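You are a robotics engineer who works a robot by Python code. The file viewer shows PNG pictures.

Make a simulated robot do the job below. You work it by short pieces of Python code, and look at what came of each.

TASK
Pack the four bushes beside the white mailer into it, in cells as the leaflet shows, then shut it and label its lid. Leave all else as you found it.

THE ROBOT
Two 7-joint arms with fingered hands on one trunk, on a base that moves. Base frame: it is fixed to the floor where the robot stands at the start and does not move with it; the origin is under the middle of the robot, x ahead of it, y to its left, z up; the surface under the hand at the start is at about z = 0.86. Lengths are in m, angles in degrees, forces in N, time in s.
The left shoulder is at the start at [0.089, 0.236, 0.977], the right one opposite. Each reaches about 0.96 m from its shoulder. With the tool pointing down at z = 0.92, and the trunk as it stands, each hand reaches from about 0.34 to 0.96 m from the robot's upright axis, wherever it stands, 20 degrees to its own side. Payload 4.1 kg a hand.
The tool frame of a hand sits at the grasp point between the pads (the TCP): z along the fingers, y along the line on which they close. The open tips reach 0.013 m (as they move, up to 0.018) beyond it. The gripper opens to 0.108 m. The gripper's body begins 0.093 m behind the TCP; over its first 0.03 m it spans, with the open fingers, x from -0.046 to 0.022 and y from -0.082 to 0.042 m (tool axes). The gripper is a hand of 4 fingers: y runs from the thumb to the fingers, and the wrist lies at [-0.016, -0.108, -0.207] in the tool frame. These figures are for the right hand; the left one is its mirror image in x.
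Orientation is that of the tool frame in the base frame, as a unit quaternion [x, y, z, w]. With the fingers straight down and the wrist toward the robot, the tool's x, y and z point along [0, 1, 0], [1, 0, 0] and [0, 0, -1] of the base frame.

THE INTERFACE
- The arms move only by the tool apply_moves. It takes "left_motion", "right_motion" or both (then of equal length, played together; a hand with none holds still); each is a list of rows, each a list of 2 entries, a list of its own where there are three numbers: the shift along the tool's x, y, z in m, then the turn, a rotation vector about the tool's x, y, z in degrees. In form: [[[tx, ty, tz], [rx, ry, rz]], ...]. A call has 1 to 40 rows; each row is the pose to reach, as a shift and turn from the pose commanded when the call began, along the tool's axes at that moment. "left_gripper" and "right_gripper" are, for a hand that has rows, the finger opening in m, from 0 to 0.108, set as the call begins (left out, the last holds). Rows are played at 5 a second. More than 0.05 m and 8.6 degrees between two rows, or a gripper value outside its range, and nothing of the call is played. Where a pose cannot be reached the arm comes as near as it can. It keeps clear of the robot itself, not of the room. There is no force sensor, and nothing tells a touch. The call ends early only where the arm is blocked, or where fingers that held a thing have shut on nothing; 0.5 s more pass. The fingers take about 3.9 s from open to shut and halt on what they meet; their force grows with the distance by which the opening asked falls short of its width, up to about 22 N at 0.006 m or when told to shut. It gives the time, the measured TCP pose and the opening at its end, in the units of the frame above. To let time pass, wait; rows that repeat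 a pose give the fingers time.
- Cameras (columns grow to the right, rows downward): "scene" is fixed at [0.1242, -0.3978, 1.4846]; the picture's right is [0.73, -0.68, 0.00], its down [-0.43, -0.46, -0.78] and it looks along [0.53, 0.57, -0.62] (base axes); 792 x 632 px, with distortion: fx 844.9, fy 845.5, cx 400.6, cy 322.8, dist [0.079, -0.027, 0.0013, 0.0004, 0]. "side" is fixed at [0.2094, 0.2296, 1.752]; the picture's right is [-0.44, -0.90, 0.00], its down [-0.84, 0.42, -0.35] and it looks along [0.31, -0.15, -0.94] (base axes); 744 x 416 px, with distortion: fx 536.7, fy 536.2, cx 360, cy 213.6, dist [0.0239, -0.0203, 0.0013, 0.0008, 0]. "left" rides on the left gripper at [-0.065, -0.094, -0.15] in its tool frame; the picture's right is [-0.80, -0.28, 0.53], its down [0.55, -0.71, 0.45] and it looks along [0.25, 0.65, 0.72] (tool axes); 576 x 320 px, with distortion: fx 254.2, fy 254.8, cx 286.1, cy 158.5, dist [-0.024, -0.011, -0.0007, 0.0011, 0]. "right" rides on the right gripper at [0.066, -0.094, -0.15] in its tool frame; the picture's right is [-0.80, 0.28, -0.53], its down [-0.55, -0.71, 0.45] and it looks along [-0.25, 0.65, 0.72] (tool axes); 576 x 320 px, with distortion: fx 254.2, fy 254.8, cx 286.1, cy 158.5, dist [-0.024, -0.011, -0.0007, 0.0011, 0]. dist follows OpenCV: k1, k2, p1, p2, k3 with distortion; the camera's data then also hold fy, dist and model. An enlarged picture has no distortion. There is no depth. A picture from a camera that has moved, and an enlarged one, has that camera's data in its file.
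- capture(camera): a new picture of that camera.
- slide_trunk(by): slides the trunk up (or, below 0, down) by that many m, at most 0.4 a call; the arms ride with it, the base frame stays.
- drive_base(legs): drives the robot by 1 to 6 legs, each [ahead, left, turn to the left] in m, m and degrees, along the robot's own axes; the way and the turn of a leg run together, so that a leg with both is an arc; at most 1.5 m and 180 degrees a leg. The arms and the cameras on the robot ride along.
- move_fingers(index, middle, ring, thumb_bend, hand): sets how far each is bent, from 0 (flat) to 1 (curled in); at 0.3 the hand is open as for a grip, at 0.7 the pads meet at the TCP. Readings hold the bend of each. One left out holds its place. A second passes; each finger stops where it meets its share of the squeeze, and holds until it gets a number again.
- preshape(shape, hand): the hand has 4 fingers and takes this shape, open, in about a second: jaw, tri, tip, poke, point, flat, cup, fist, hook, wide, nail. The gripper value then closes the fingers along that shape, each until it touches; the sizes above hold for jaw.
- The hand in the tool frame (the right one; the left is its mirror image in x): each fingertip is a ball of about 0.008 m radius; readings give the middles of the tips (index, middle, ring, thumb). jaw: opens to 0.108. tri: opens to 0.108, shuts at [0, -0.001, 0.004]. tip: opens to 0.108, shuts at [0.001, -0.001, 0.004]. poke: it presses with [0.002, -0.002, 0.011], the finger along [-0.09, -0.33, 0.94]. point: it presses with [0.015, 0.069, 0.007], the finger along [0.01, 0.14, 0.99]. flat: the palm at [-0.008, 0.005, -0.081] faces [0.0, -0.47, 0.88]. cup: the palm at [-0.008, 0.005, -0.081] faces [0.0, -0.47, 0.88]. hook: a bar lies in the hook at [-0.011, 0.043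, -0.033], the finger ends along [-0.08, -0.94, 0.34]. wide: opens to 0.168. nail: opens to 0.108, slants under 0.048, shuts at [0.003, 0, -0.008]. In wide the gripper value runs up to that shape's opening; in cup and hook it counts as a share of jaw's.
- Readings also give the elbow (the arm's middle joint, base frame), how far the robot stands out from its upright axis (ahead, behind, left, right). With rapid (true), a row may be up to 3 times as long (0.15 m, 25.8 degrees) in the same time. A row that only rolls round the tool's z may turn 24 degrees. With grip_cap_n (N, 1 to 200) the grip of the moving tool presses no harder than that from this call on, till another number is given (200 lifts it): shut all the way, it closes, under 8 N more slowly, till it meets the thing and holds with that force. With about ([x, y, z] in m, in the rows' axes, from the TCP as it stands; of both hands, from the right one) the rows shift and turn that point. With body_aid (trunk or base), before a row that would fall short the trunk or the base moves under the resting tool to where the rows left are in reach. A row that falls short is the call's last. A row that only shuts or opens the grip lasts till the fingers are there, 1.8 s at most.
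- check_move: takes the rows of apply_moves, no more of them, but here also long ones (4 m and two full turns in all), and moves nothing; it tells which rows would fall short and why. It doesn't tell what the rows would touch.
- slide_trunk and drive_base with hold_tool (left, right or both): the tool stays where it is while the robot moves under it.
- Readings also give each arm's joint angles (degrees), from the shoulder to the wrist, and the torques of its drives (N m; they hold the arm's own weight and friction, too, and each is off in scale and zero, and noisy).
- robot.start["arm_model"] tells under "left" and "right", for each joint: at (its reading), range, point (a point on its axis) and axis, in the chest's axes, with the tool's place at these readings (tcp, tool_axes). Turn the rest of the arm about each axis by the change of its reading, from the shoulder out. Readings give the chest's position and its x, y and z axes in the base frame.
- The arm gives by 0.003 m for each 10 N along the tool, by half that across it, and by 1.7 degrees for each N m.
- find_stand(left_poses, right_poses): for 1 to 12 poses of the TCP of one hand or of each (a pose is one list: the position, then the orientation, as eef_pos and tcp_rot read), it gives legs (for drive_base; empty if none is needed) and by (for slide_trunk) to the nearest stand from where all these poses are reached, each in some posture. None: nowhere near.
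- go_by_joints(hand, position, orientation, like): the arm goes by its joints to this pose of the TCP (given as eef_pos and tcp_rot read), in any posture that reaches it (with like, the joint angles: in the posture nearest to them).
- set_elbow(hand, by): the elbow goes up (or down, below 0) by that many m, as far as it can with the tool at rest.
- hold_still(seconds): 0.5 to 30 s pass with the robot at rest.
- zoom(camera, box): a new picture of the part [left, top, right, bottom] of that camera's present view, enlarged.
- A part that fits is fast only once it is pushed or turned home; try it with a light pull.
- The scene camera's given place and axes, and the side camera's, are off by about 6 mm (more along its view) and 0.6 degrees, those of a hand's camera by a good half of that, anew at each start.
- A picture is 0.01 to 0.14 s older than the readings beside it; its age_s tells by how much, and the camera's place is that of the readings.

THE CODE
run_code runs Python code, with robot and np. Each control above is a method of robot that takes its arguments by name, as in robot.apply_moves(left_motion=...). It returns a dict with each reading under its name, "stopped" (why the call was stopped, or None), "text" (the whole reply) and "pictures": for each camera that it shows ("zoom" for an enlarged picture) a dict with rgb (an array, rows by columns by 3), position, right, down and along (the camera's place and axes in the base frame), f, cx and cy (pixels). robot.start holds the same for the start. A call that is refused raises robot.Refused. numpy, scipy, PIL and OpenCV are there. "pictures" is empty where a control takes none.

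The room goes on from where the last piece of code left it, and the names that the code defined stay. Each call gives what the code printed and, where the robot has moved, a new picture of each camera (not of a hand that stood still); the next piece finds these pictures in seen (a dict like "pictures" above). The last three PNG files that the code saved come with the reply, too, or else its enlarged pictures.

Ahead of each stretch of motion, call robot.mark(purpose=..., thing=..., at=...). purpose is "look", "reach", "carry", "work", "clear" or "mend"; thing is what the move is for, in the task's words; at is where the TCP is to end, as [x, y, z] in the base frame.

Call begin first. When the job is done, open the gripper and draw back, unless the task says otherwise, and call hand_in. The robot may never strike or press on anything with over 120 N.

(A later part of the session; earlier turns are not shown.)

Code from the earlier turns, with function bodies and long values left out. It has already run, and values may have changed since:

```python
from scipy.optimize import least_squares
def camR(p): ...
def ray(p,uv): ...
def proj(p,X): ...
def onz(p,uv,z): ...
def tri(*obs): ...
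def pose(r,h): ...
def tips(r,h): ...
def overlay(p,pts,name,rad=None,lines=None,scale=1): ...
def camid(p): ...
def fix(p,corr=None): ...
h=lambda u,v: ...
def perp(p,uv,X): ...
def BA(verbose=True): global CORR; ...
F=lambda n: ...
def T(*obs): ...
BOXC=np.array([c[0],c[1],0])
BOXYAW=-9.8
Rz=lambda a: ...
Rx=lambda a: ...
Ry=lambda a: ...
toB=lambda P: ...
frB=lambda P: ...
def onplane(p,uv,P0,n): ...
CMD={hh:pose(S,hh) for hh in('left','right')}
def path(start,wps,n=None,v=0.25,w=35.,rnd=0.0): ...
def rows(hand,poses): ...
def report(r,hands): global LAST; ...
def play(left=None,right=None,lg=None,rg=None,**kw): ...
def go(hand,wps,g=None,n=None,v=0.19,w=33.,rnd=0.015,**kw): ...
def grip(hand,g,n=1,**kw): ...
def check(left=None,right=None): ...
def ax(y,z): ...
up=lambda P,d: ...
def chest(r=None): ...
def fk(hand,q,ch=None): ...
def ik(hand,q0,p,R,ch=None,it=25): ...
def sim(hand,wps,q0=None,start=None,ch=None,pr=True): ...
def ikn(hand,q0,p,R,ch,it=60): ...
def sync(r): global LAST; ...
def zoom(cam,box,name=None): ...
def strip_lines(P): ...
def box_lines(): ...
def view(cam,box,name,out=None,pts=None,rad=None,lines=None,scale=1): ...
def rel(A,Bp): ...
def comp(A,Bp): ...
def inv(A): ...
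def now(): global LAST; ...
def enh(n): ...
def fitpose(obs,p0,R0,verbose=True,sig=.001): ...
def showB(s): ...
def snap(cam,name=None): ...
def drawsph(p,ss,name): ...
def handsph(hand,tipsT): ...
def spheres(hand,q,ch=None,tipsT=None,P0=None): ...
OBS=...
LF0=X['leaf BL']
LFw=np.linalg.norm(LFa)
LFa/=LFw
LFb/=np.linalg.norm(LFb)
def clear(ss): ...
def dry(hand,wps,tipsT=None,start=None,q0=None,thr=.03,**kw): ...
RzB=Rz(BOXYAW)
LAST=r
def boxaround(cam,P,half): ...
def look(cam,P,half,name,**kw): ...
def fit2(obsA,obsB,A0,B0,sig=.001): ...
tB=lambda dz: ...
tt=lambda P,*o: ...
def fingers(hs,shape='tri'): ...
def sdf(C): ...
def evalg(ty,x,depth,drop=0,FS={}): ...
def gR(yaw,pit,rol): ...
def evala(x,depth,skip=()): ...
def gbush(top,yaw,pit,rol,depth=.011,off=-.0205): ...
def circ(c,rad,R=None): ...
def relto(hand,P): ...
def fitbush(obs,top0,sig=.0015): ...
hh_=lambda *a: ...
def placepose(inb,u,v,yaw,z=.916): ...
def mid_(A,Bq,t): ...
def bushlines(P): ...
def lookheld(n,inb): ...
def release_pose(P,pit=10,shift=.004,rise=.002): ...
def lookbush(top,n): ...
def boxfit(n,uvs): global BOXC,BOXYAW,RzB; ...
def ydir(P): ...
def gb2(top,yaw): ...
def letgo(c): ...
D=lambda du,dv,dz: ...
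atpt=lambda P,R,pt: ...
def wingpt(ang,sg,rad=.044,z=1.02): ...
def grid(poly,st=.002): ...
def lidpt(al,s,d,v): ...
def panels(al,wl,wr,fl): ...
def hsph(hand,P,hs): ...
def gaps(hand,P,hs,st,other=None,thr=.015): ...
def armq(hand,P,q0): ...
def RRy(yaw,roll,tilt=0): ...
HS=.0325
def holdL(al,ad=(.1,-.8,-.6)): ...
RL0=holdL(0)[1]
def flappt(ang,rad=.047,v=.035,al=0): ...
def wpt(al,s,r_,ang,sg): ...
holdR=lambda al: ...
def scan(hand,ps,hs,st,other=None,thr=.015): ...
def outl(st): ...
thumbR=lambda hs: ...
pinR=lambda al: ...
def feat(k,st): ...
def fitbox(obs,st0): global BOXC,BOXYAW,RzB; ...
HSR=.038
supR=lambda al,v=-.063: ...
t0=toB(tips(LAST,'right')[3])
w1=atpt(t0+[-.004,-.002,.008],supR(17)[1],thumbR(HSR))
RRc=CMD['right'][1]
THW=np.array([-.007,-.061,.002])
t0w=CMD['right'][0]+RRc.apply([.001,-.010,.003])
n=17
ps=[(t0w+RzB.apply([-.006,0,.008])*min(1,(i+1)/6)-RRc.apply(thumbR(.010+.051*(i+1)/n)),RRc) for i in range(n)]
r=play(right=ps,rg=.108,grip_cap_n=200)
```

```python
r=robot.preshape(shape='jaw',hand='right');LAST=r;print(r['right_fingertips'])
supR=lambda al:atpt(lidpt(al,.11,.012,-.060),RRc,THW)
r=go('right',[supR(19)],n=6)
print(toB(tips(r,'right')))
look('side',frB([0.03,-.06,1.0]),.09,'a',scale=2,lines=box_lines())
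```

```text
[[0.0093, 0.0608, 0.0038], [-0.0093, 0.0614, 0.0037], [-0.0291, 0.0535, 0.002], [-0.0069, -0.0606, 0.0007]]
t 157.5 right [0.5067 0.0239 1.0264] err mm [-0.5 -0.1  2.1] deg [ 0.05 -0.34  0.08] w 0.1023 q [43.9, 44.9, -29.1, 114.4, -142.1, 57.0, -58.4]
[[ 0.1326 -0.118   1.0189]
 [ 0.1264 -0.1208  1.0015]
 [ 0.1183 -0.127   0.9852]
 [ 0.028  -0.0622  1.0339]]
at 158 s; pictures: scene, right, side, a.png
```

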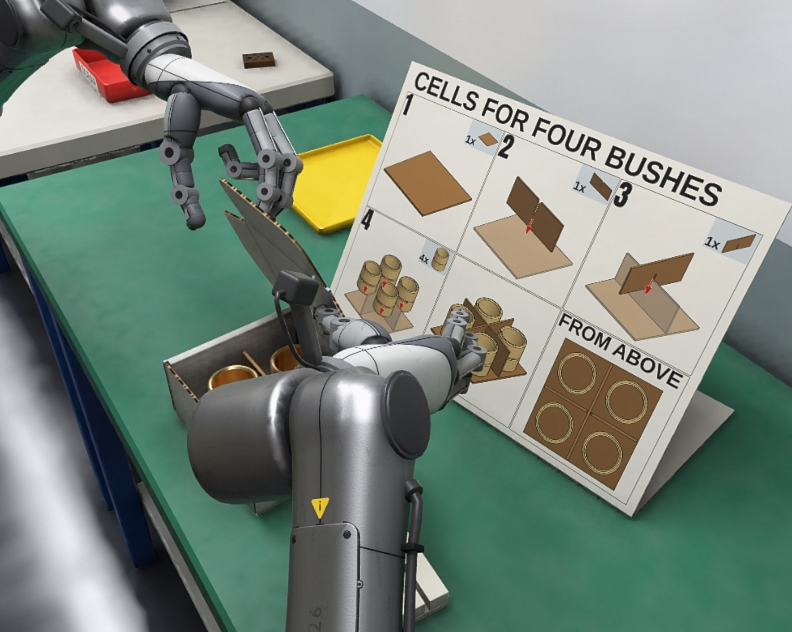

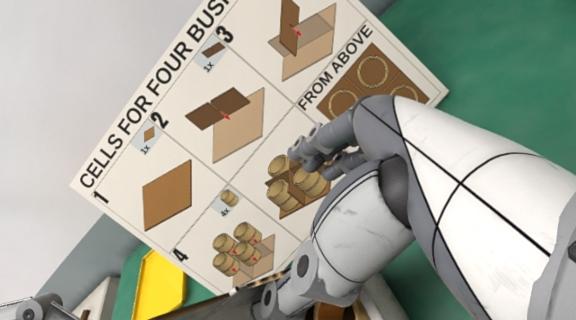

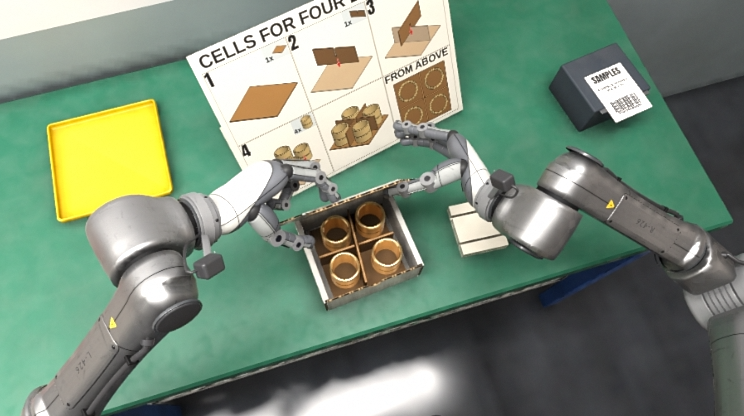

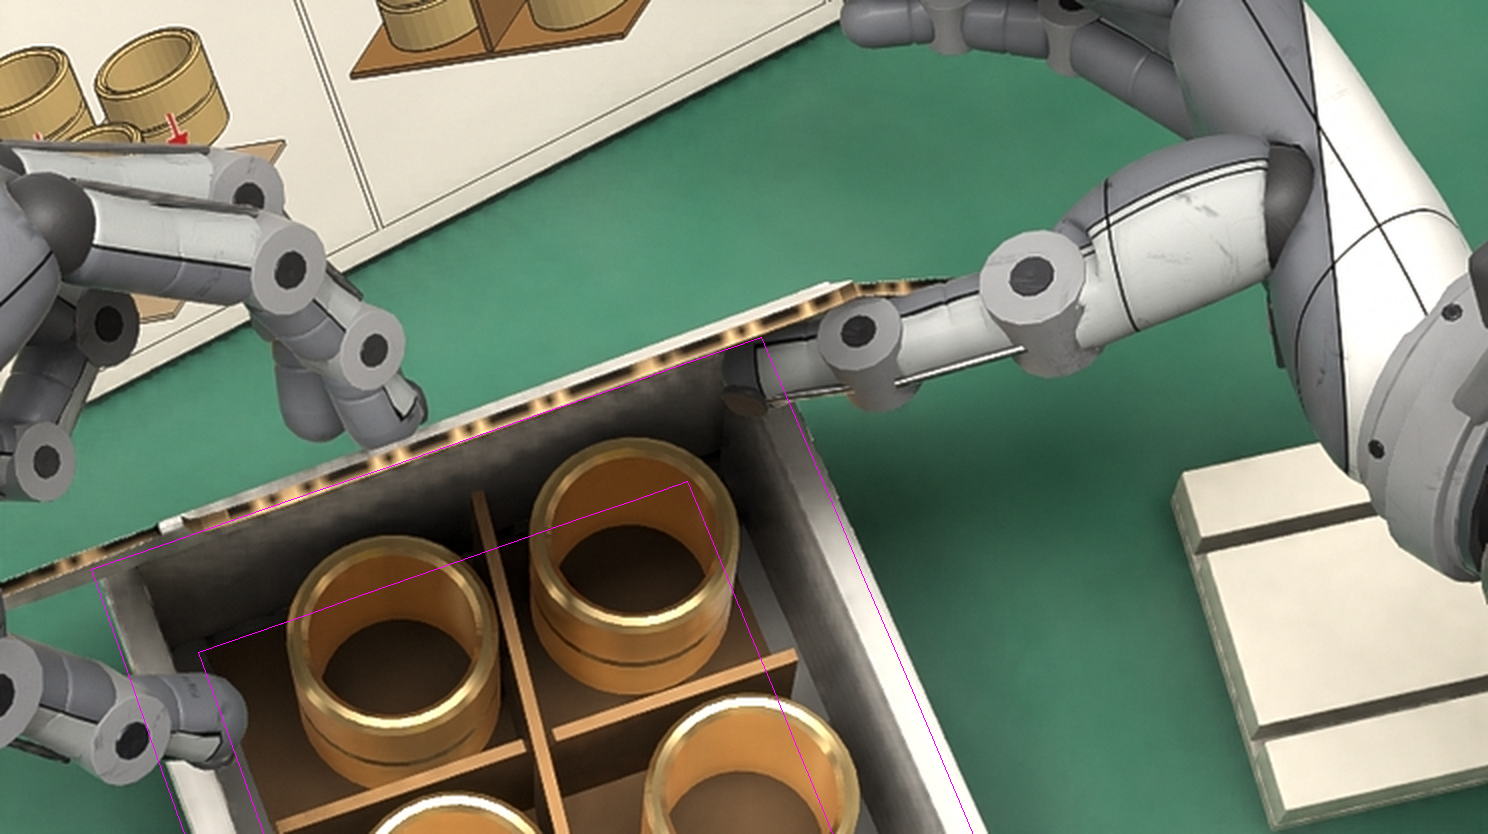

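```python
import inspect
look('scene',frB([0.02,0,1.02]),.17,'s0',lines=outl((19,0,10,4))+box_lines())
look('side',frB([0.02,0,1.02]),.17,'t0',lines=outl((19,0,10,4))+box_lines())
print(CMD['left'][0],CMD['right'][0],supR(19)[0],supR(3)[0])
print(toB(tips(LAST,'left')),toB(tips(LAST,'right')))
for a in (0,20,40,60,85,103): print(a,flappt(a,al=3).round(4))
```

```text
[0.449  0.1721 1.0852] [0.5072 0.024  1.0243] [0.5072 0.024  1.0243] [0.5365 0.0209 1.0334]
[[ 0.0215  0.0216  1.0946]
 [ 0.0324  0.031   1.0836]
 [ 0.0347  0.1015  1.1142]
 [-0.0186  0.0724  1.076 ]] [[ 0.1326 -0.118   1.0189]
 [ 0.1264 -0.1208  1.0015]
 [ 0.1183 -0.127   0.9852]
 [ 0.028  -0.0622  1.0339]]
0 [0.0632 0.035  1.1202]
20 [0.0473 0.035  1.1166]
40 [0.0336 0.035  1.1077]
60 [0.0237 0.035  1.0946]
85 [0.0186 0.035  1.0749]
103 [0.0204 0.035  1.0604]
at 158 s; pictures: s0.png, t0.png
```

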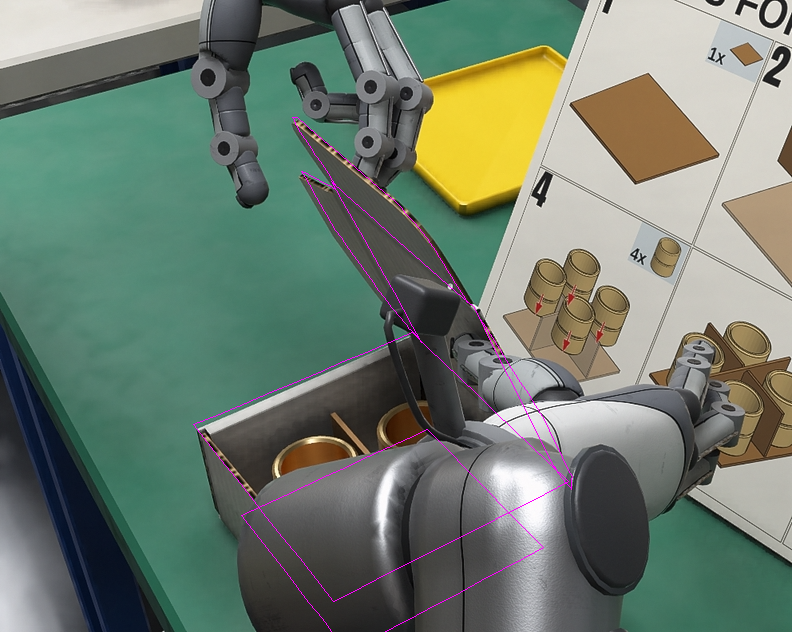

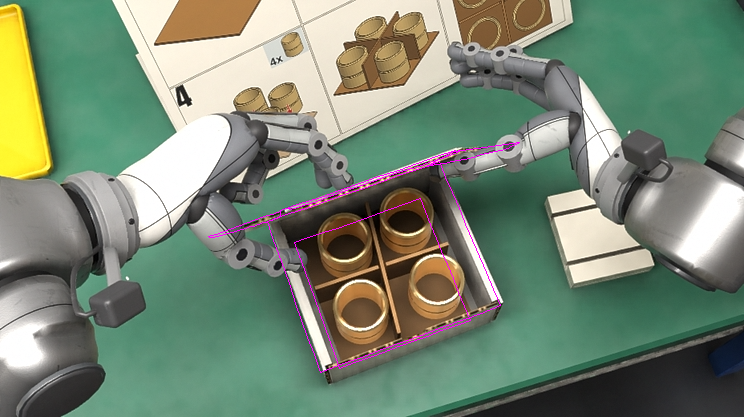

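```python
robot.mark(purpose='work',thing="mailer's tuck flap",at=[float(x) for x in supR(3)[0]])
r=go('right',[supR(11),supR(3)],n=8)
look('scene',frB([0.02,0,1.02]),.17,'s0',lines=outl((3,0,10,75))+box_lines())
look('side',frB([0.02,0,1.02]),.17,'t0',lines=outl((3,0,10,75))+box_lines())
print(toB(tips(LAST,'left')),toB(tips(LAST,'right')))
```

```text
t 159.7 right [0.5351 0.0226 1.0322] err mm [-1.4  1.7 -1.2] deg [-0.2  -0.47  0.36] w 0.1035 q [46.9, 43.8, -30.2, 108.8, -140.2, 54.9, -61.1]
[[ 0.024   0.0212  1.0952]
 [ 0.0334  0.0319  1.0841]
 [ 0.0353  0.1025  1.1145]
 [-0.0178  0.073   1.0764]] [[ 0.1611 -0.116   1.0249]
 [ 0.155  -0.119   1.0076]
 [ 0.147  -0.1252  0.9913]
 [ 0.0502 -0.0587  1.0404]]
at 160 s; pictures: scene, right, side, s0.png, t0.png
```

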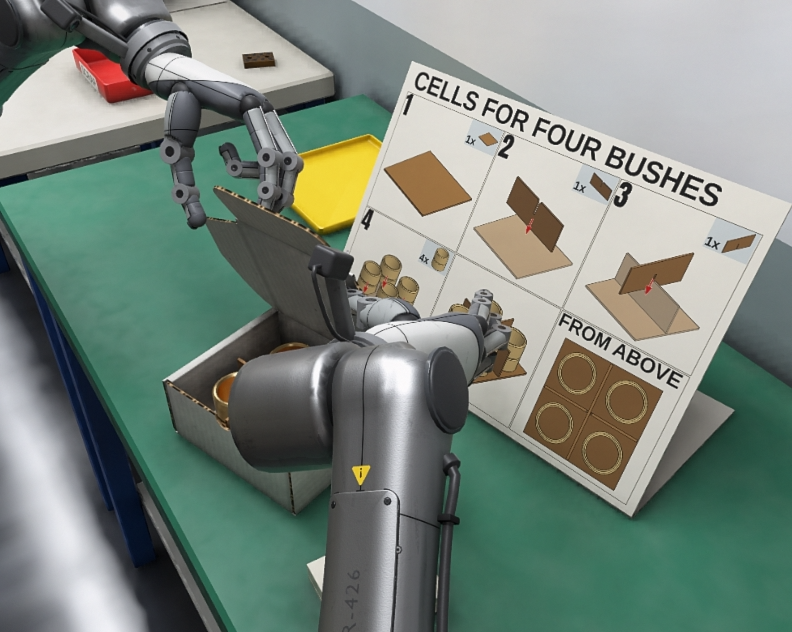

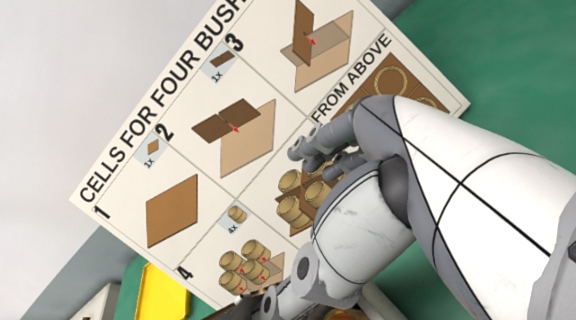

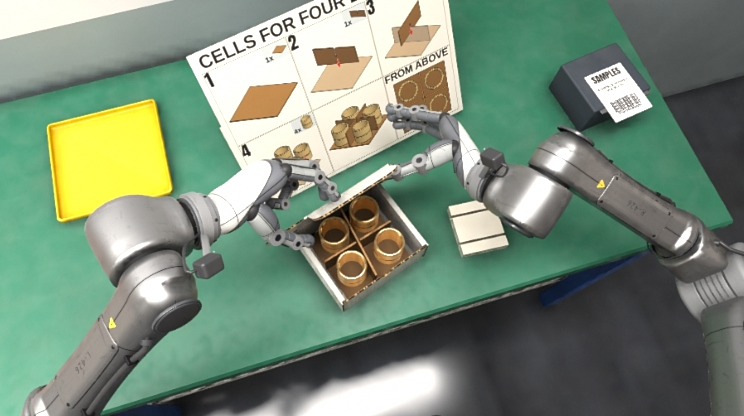

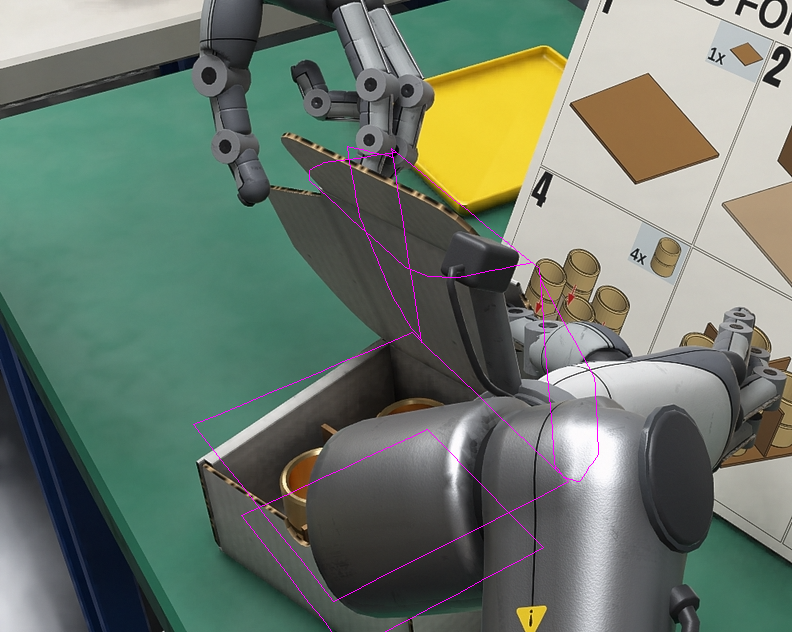

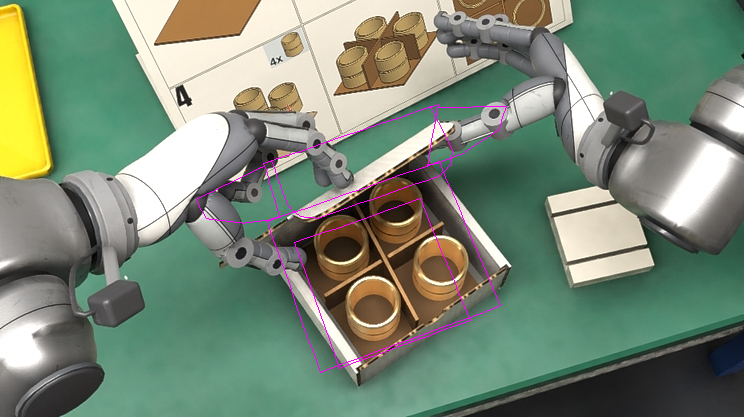

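```python
look('scene',frB([0.0,0,1.0]),.15,'s1',scale=2)
look('side',frB([0.0,0,.98]),.11,'t1',scale=2)
p=snap('left','l1');overlay(fix(p),None,'l1',None,None,2)
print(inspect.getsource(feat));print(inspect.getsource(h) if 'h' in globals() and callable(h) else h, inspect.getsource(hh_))
```

```text
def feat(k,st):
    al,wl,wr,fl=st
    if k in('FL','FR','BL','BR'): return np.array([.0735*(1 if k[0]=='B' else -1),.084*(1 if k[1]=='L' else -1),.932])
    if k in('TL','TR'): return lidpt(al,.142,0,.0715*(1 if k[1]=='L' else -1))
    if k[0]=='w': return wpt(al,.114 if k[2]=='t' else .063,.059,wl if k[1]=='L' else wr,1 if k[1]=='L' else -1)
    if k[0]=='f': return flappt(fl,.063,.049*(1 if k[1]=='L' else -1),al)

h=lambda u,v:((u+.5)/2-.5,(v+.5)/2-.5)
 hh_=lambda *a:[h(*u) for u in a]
at 160 s; pictures: s1.png, t1.png, l1.png
```

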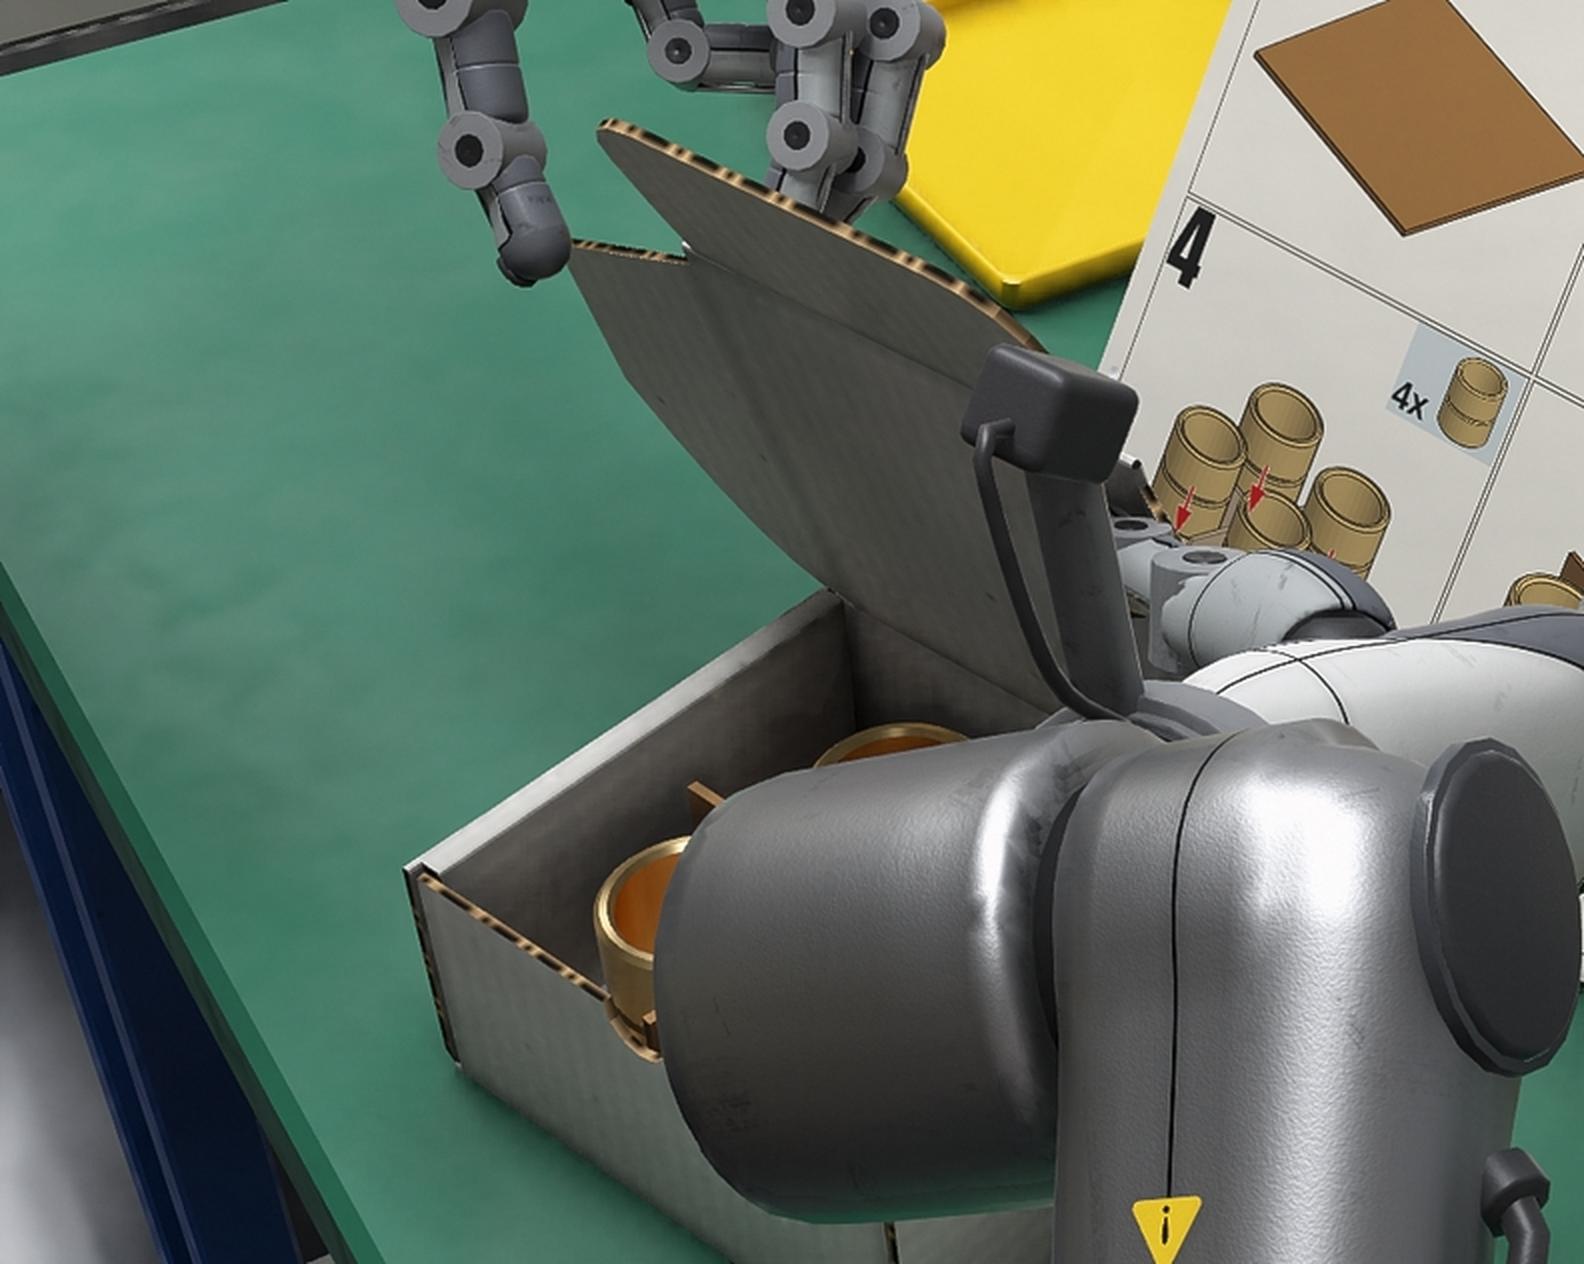

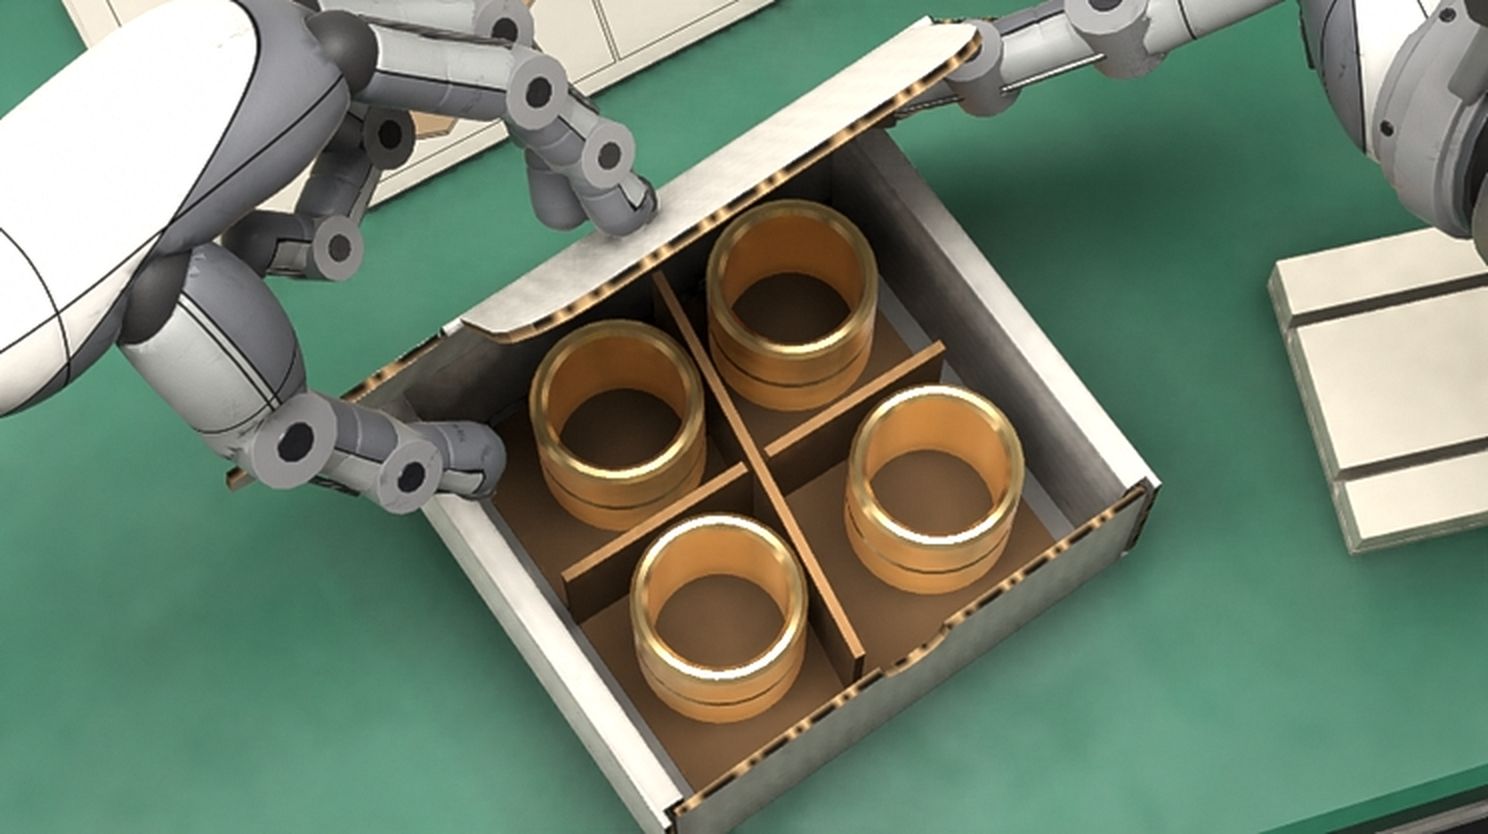

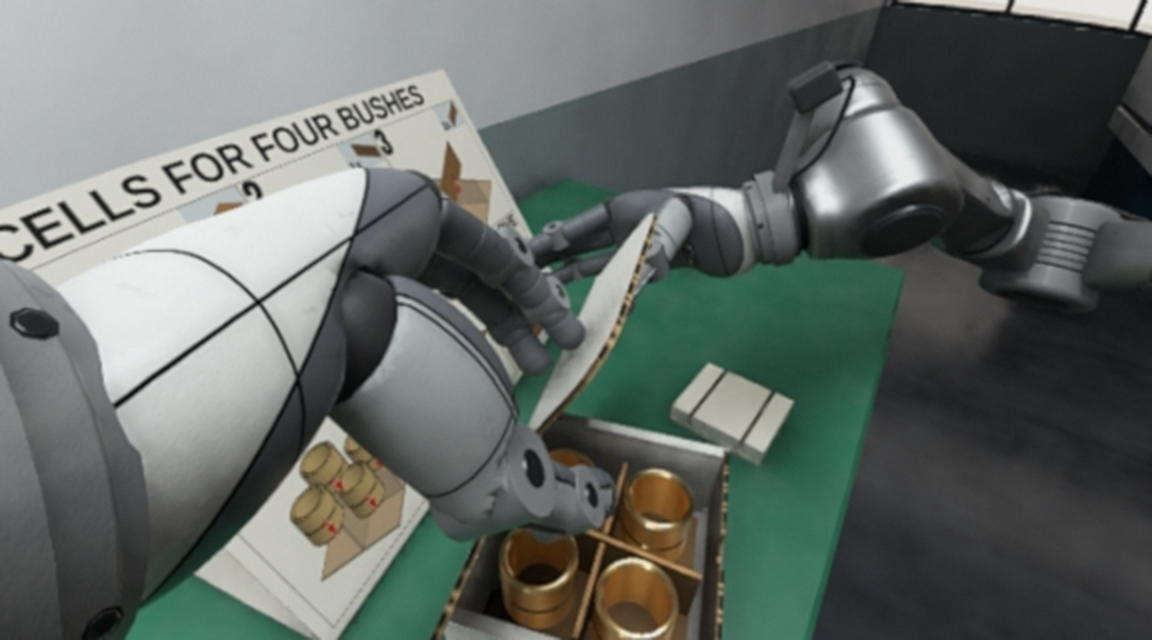

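```python
BOXC_old,BOXYAW_old=BOXC.copy(),BOXYAW
obs=[('t1',h(664,810),'FL'),('t1',h(1160,484),'FR'),('t1',h(443,330),'TL'),('t1',h(929,17),'TR'),('t1',h(229,484),'wLt'),('t1',h(545,327),'fL'),('t1',h(946,70),'fR'),
     ('s1',h(404,868),'FL'),('s1',h(822,592),'BL'),('s1',h(685,243),'TL'),('s1',h(1135,458),'TR'),('s1',h(630,380),'wLb')]
for i in range(2): st=fitbox(obs,np.array([18,0,10,20.]))
look('scene',frB([0.0,0,1.0]),.15,'s0',lines=outl(st)+box_lines())
look('side',frB([0.0,0,.98]),.13,'t0',lines=outl(st)+box_lines())
print(toB(tips(LAST,'left')),toB(tips(LAST,'right')))
print({k:v for k,v in LAST.items() if k not in('pictures','text')})
```

```text
box [0.4465 0.1161 0.    ] 8.53 lid,wL,wR,flap [17.6  2.3 10.  13. ] res [4.6 0.8 0.8 0.7 0.4 9.3 1.1 1.4 3.9 1.4 0.3 2.4]
box [0.4465 0.1161 0.    ] 8.53 lid,wL,wR,flap [17.6  2.3 10.  13. ] res [4.6 0.8 0.8 0.7 0.4 9.3 1.1 1.4 3.9 1.4 0.3 2.4]
[[ 0.0227  0.0226  1.0952]
 [ 0.0346  0.0306  1.0841]
 [ 0.0542  0.0984  1.1145]
 [-0.0047  0.0833  1.0764]] [[ 0.1208 -0.1447  1.0249]
 [ 0.1141 -0.146   1.0076]
 [ 0.1048 -0.1501  0.9913]
 [ 0.028  -0.0613  1.0404]]
{'stopped': None, 'clock': 159.7, 'left_eef_pos': [0.4505, 0.1734, 1.087], 'left_tcp_rot': [0.89, 0.303, -0.275, 0.2], 'left_gripper_width': 0.0497, 'left_shape': 'tri', 'left_bend': [0.5, 0.52, 0.95, 0.52], 'left_fingertips': [[-0.0085, 0.0346, 0.0046], [0.0094, 0.0322, 0.0042], [0.0271, -0.0075, -0.0592], [0.003, -0.0336, 0.0031]], 'left_joint angles': [47.5, 52.4, -19.6, 121.5, 91.9, -65.4, 38.5], 'left_joint torques': [16.21, 9.09, 8.88, 2.76, 0.23, 0.36, -0.06], 'left_elbow': [0.3082, 0.6152, 1.0362], 'right_eef_pos': [0.5351, 0.0226, 1.0322], 'right_tcp_rot': [0.749, 0.291, 0.481, -0.349], 'right_gripper_width': 0.1035, 'right_shape': 'jaw', 'right_bend': [0.3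, 0.3, 0.3, 0.34], 'right_fingertips': [[0.0093, 0.0608, 0.0038], [-0.0093, 0.0614, 0.0037], [-0.0281, 0.0619, -0.0003], [-0.0077, -0.0638, 0.0005]], 'right_joint angles': [46.9, 43.8, -30.2, 108.8, -140.2, 54.9, -61.1], 'right_joint torques': [21.59, 10.3, 11.0, 2.46, -0.71, -1.62, 0.45], 'right_elbow': [0.1271, -0.3182, 0.9948], "right joints allow a turn about the tool's z of": [300.0, -180.0], 'trunk travel left (down, up)': [-0.658, 0.282], 'robot x, y, heading': [-0.133, 0.1988, -11.9], 'stands out': [0.761, 0.289, 0.58, 0.535], 'chest position': [-0.1277, 0.1999, 1.1509], 'chest axes': [[0.978, -0.2084, -0.0045], [0.2084, 0.978, -0.0002], [0.0044, -0.0007, 1.0]]}
at 160 s; pictures: s0.png, t0.png
```

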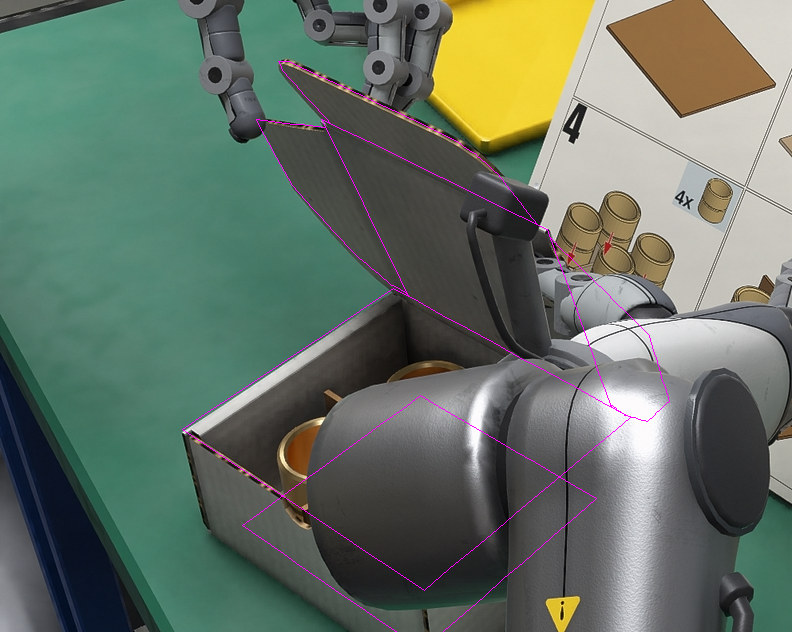

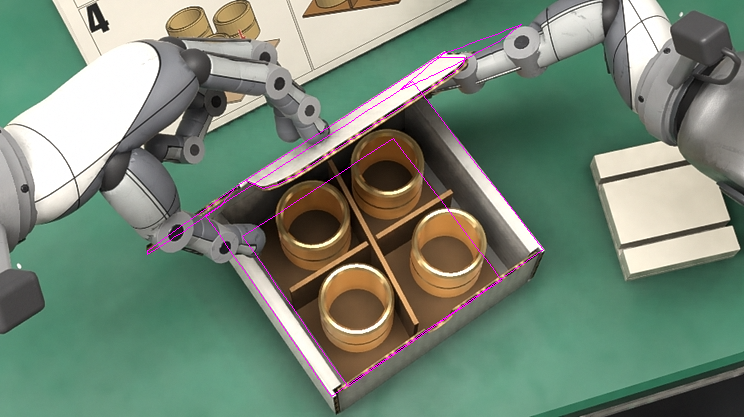

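```python
print('RL0 in box',(RzB.inv()*RL0).as_matrix().T.round(2));print('RRc in box',(RzB.inv()*RRc).as_matrix().T.round(2))
for hd in('left','right'):
    print([j['range'] for j in robot.start['arm_model'][hd]['joints']] if 'joints' in robot.start['arm_model'][hd] else robot.start['arm_model'][hd])
tipsL=np.array(LAST['left_fingertips'])
def flapL(phi,al,R=RL0,rad=.053,v=.02,off=.0095):
    b=np.radians(al+phi);e=np.array([-np.sin(b),0,np.cos(b)]);n=np.array([np.cos(b),0,np.sin(b)])
    tb=(RzB.inv()*R).apply(tipsL[:2]);dn=tb@n;w=np.exp(-(dn-dn.min())/.002);w/=w.sum()
    c=lidpt(al,.141,0,0)
    P=c+e*(rad-w@(tb@e))+n*(off-dn.min())+np.array([0,v-tb[:,1].mean(),0])
    return frB(P),R
print('now',gaps('left',pose(LAST,'left'),HS,tuple(st)))
for ph in (13,20,30,45,60,75,90,104):
    P=flapL(ph,17.6);print(ph,P[0].round(4),gaps('left',P,HS,(17.6,2,-10,ph)))
```

```text
RL0 in box [[ 0.72  0.32 -0.61]
 [ 0.53 -0.83  0.19]
 [-0.45 -0.46 -0.77]]
RRc in box [[ 0.39  0.04  0.92]
 [ 0.67 -0.7  -0.25]
 [ 0.63  0.72 -0.29]]
{'at': [58.45, 77.43, -13.29, 121.83, 81.08, -103.23, 50.64], 'range': [[-66.0, 170.0], [-23.0, 147.0], [-147.0, 147.0], [2.0, 144.0], [-164.0, 164.0], [-115.0, 115.0], [-172.0, 172.0]], 'point': [[0.0661, 0.1649, 0.0007], [0.0846, 0.2354, 0.0107], [0.1332, 0.3395, 0.012], [0.2679, 0.5721, 0.0358], [0.3276, 0.5114, 0.1058], [0.4466, 0.3837, 0.2613], [0.48, 0.3838, 0.2176]], 'axis': [[0.0012, -0.9551, -0.2963], [0.5199, -0.2525, 0.816], [-0.4229, -0.9061, -0.0109], [0.6028, -0.2723, -0.75], [-0.3518, 0.753, -0.5561], [-0.6141, -0.634, -0.47], [-0.6073, -0.0009, 0.7945]], 'slides': [False, False, False, False, False, False, False], 'tcp': [0.5563, 0.3678, 0.0551], 'tool_axes': [[-0.0004, 1.0, 0.0008], [1.0, 0.0003, 0.0068], [0.0068, 0.0008, -1.0]]}
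{'at': [95.47, 56.71, -48.0, 91.68, -104.86, 99.66, -128.22], 'range': [[-66.0, 170.0], [-23.0, 147.0], [-147.0, 147.0], [2.0, 144.0], [-164.0, 164.0], [-115.0, 115.0], [-172.0, 172.0]], 'point': [[0.0661, -0.1665, 0.0004], [0.0877, -0.233, 0.0232], [0.1758, -0.3004, 0.0532], [0.3941, -0.4337, 0.1393], [0.459, -0.3697, 0.2012], [0.5041, -0.1555, 0.2834], [0.5375, -0.1555, 0.2397]], 'axis': [[-0.0012, -0.9556, 0.2947], [0.0991, -0.2934, -0.9508], [0.7669, -0.5864, 0.2609], [-0.4979, -0.2872, 0.8183], [0.3823, 0.7742, 0.5043], [-0.6247, 0.6188, -0.4764], [0.6071, 0.0011, -0.7946]], 'slides': [False, False, False, False, False, False, False], 'tcp': [0.6137, -0.1391, 0.0772], 'tool_axes': [[-0.0006, 1.0, 0.0009], [1.0, 0.0006, 0.0066], [0.0066, 0.0009, -1.0]]}
now {'lid': (9.5, 'mid0'), 'flap': (-2.4, 'idx0')}
13 [0.4398 0.1652 1.1105] {'flap': (-0.8, 'idx0')}
20 [0.4325 0.1641 1.1094] {'flap': (-0.6, 'idx0')}
30 [0.4207 0.1623 1.1076] {'flap': (0.0, 'idx0')}
45 [0.4066 0.1602 1.1021] {'flap': (0.5, 'mid0')}
60 [0.3985 0.159  1.0905] {'flap': (0.4, 'mid0')}
75 [0.3948 0.1584 1.077 ] {'flap': (0.4, 'mid0')}
90 [0.3947 0.1584 1.063 ] {'flap': (0.3, 'mid0')}
104 [0.3979 0.1589 1.0503] {'lid': (5.6, 'ring12'), 'wL': (11.4, 'ring12'), 'flap': (0.2, 'mid0')}
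at 160 s; pictures: none, as the robot has not moved
```

```python
robot.mark(purpose='work',thing="mailer's tuck flap",at=[float(x) for x in flapL(104,17.6,v=.015)[0]])
r=go('left',[flapL(12,17.6,v=.018,rad=.05),flapL(22,17.6,v=.015),flapL(35,17.6,v=.015),flapL(48,17.6,v=.015)],v=.08,rnd=.004)
look('scene',frB([0.0,0,1.0]),.15,'s0',lines=outl((17.6,2,-10,48))+box_lines())
look('side',frB([0.0,0,.98]),.13,'t0',lines=outl((17.6,2,-10,48))+box_lines())
print(toB(tips(LAST,'left')),LAST['right_fingertips'][3])
```

```text
t 161.6 left [0.4063 0.1571 1.1013] err mm [1.  2.1 1.2] deg [-0.05 -0.55  0.06] w 0.0498 q [48.2, 52.7, -20.2, 129.3, 88.6, -64.9, 47.2]
[[-0.0251  0.0142  1.1103]
 [-0.0104  0.0196  1.0997]
 [ 0.0082  0.0887  1.1289]
 [-0.0506  0.0738  1.0906]] [-0.0077, -0.0638, 0.0005]
at 162 s; pictures: scene, left, side, s0.png, t0.png
```

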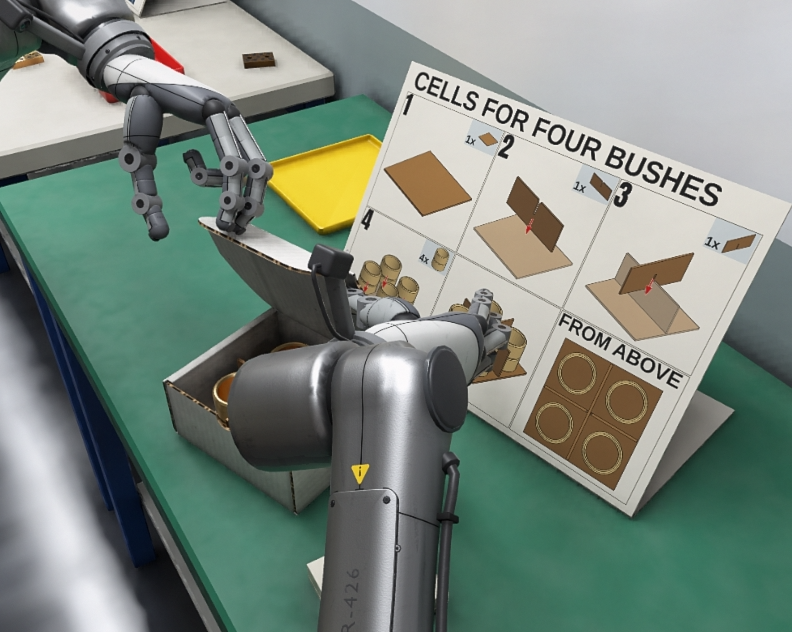

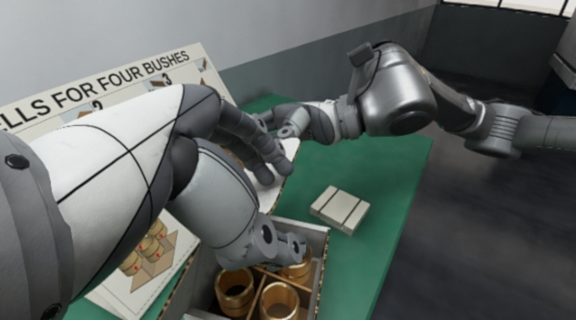

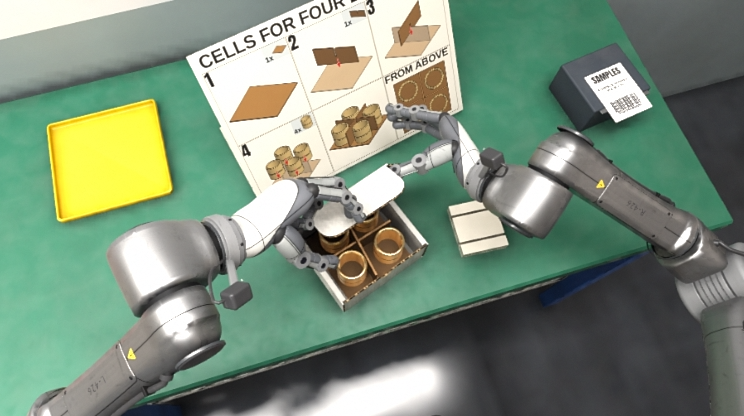

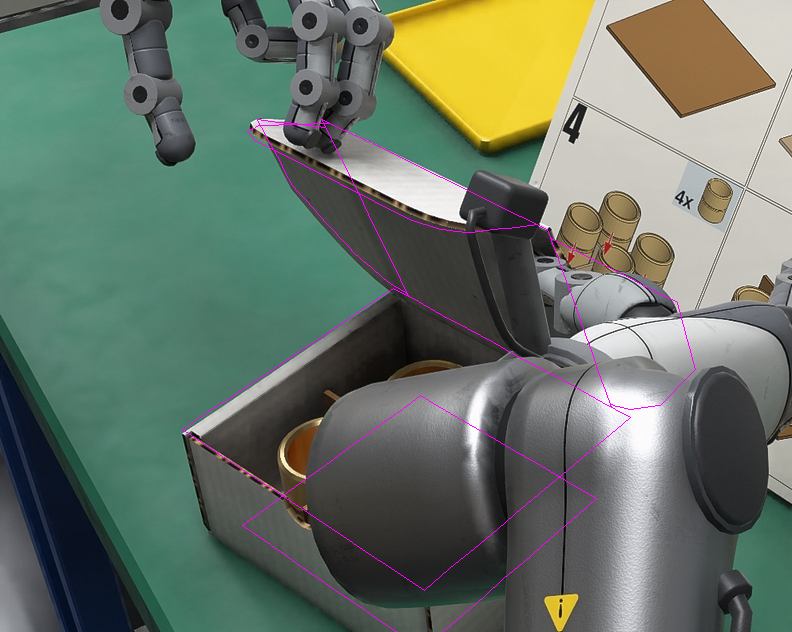

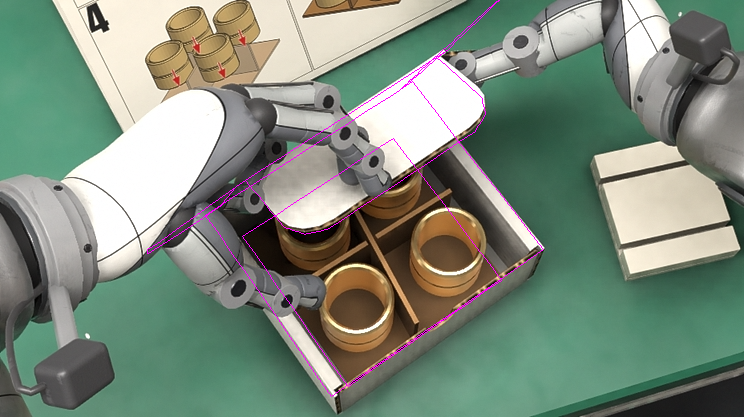

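```python
r=go('left',[flapL(a,17.6,v=.017) for a in (60,75,90,106)],v=.08,rnd=.004)
look('scene',frB([0.0,0,1.0]),.15,'s0',lines=outl((17.6,2,12,104))+box_lines())
look('side',frB([0.0,0,.98]),.13,'t0',lines=outl((17.6,2,12,104))+box_lines())
print(toB(tips(LAST,'left')),LAST['right_fingertips'][3])
print(OBS); print(LF0,LFa,LFb,LFw)
```

```text
t 163.3 left [0.3976 0.157  1.052 ] err mm [-1.5  0.9  3.5] deg [-0.   -0.87 -0.17] w 0.0485 q [42.2, 51.8, -22.7, 131.3, 83.8, -62.0, 44.5]
[[-0.0339  0.0153  1.061 ]
 [-0.0208  0.0238  1.0487]
 [-0.0014  0.0902  1.0808]
 [-0.0591  0.0751  1.0412]] [-0.0069, -0.0589, 0.0022]
{'wallF': ([-0.0735, -0.084, 0.86], [-0.07, 0.084, 0.932]), 'wallB': ([0.0705, -0.084, 0.86], [0.074, 0.084, 0.932]), 'wallL': ([-0.0735, 0.075, 0.86], [0.0735, 0.084, 0.932]), 'wallR': ([-0.0735, -0.084, 0.86], [0.0735, -0.075, 0.932]), 'table': ([-0.12, -0.63, 0.8], [0.55, 0.8, 0.86])}
[0.5872 0.234  0.8627] [ 0.0483 -0.9988  0.0023] [0.4897 0.0256 0.8715] 0.4219699531376878
at 163 s; pictures: scene, left, side, s0.png, t0.png
```

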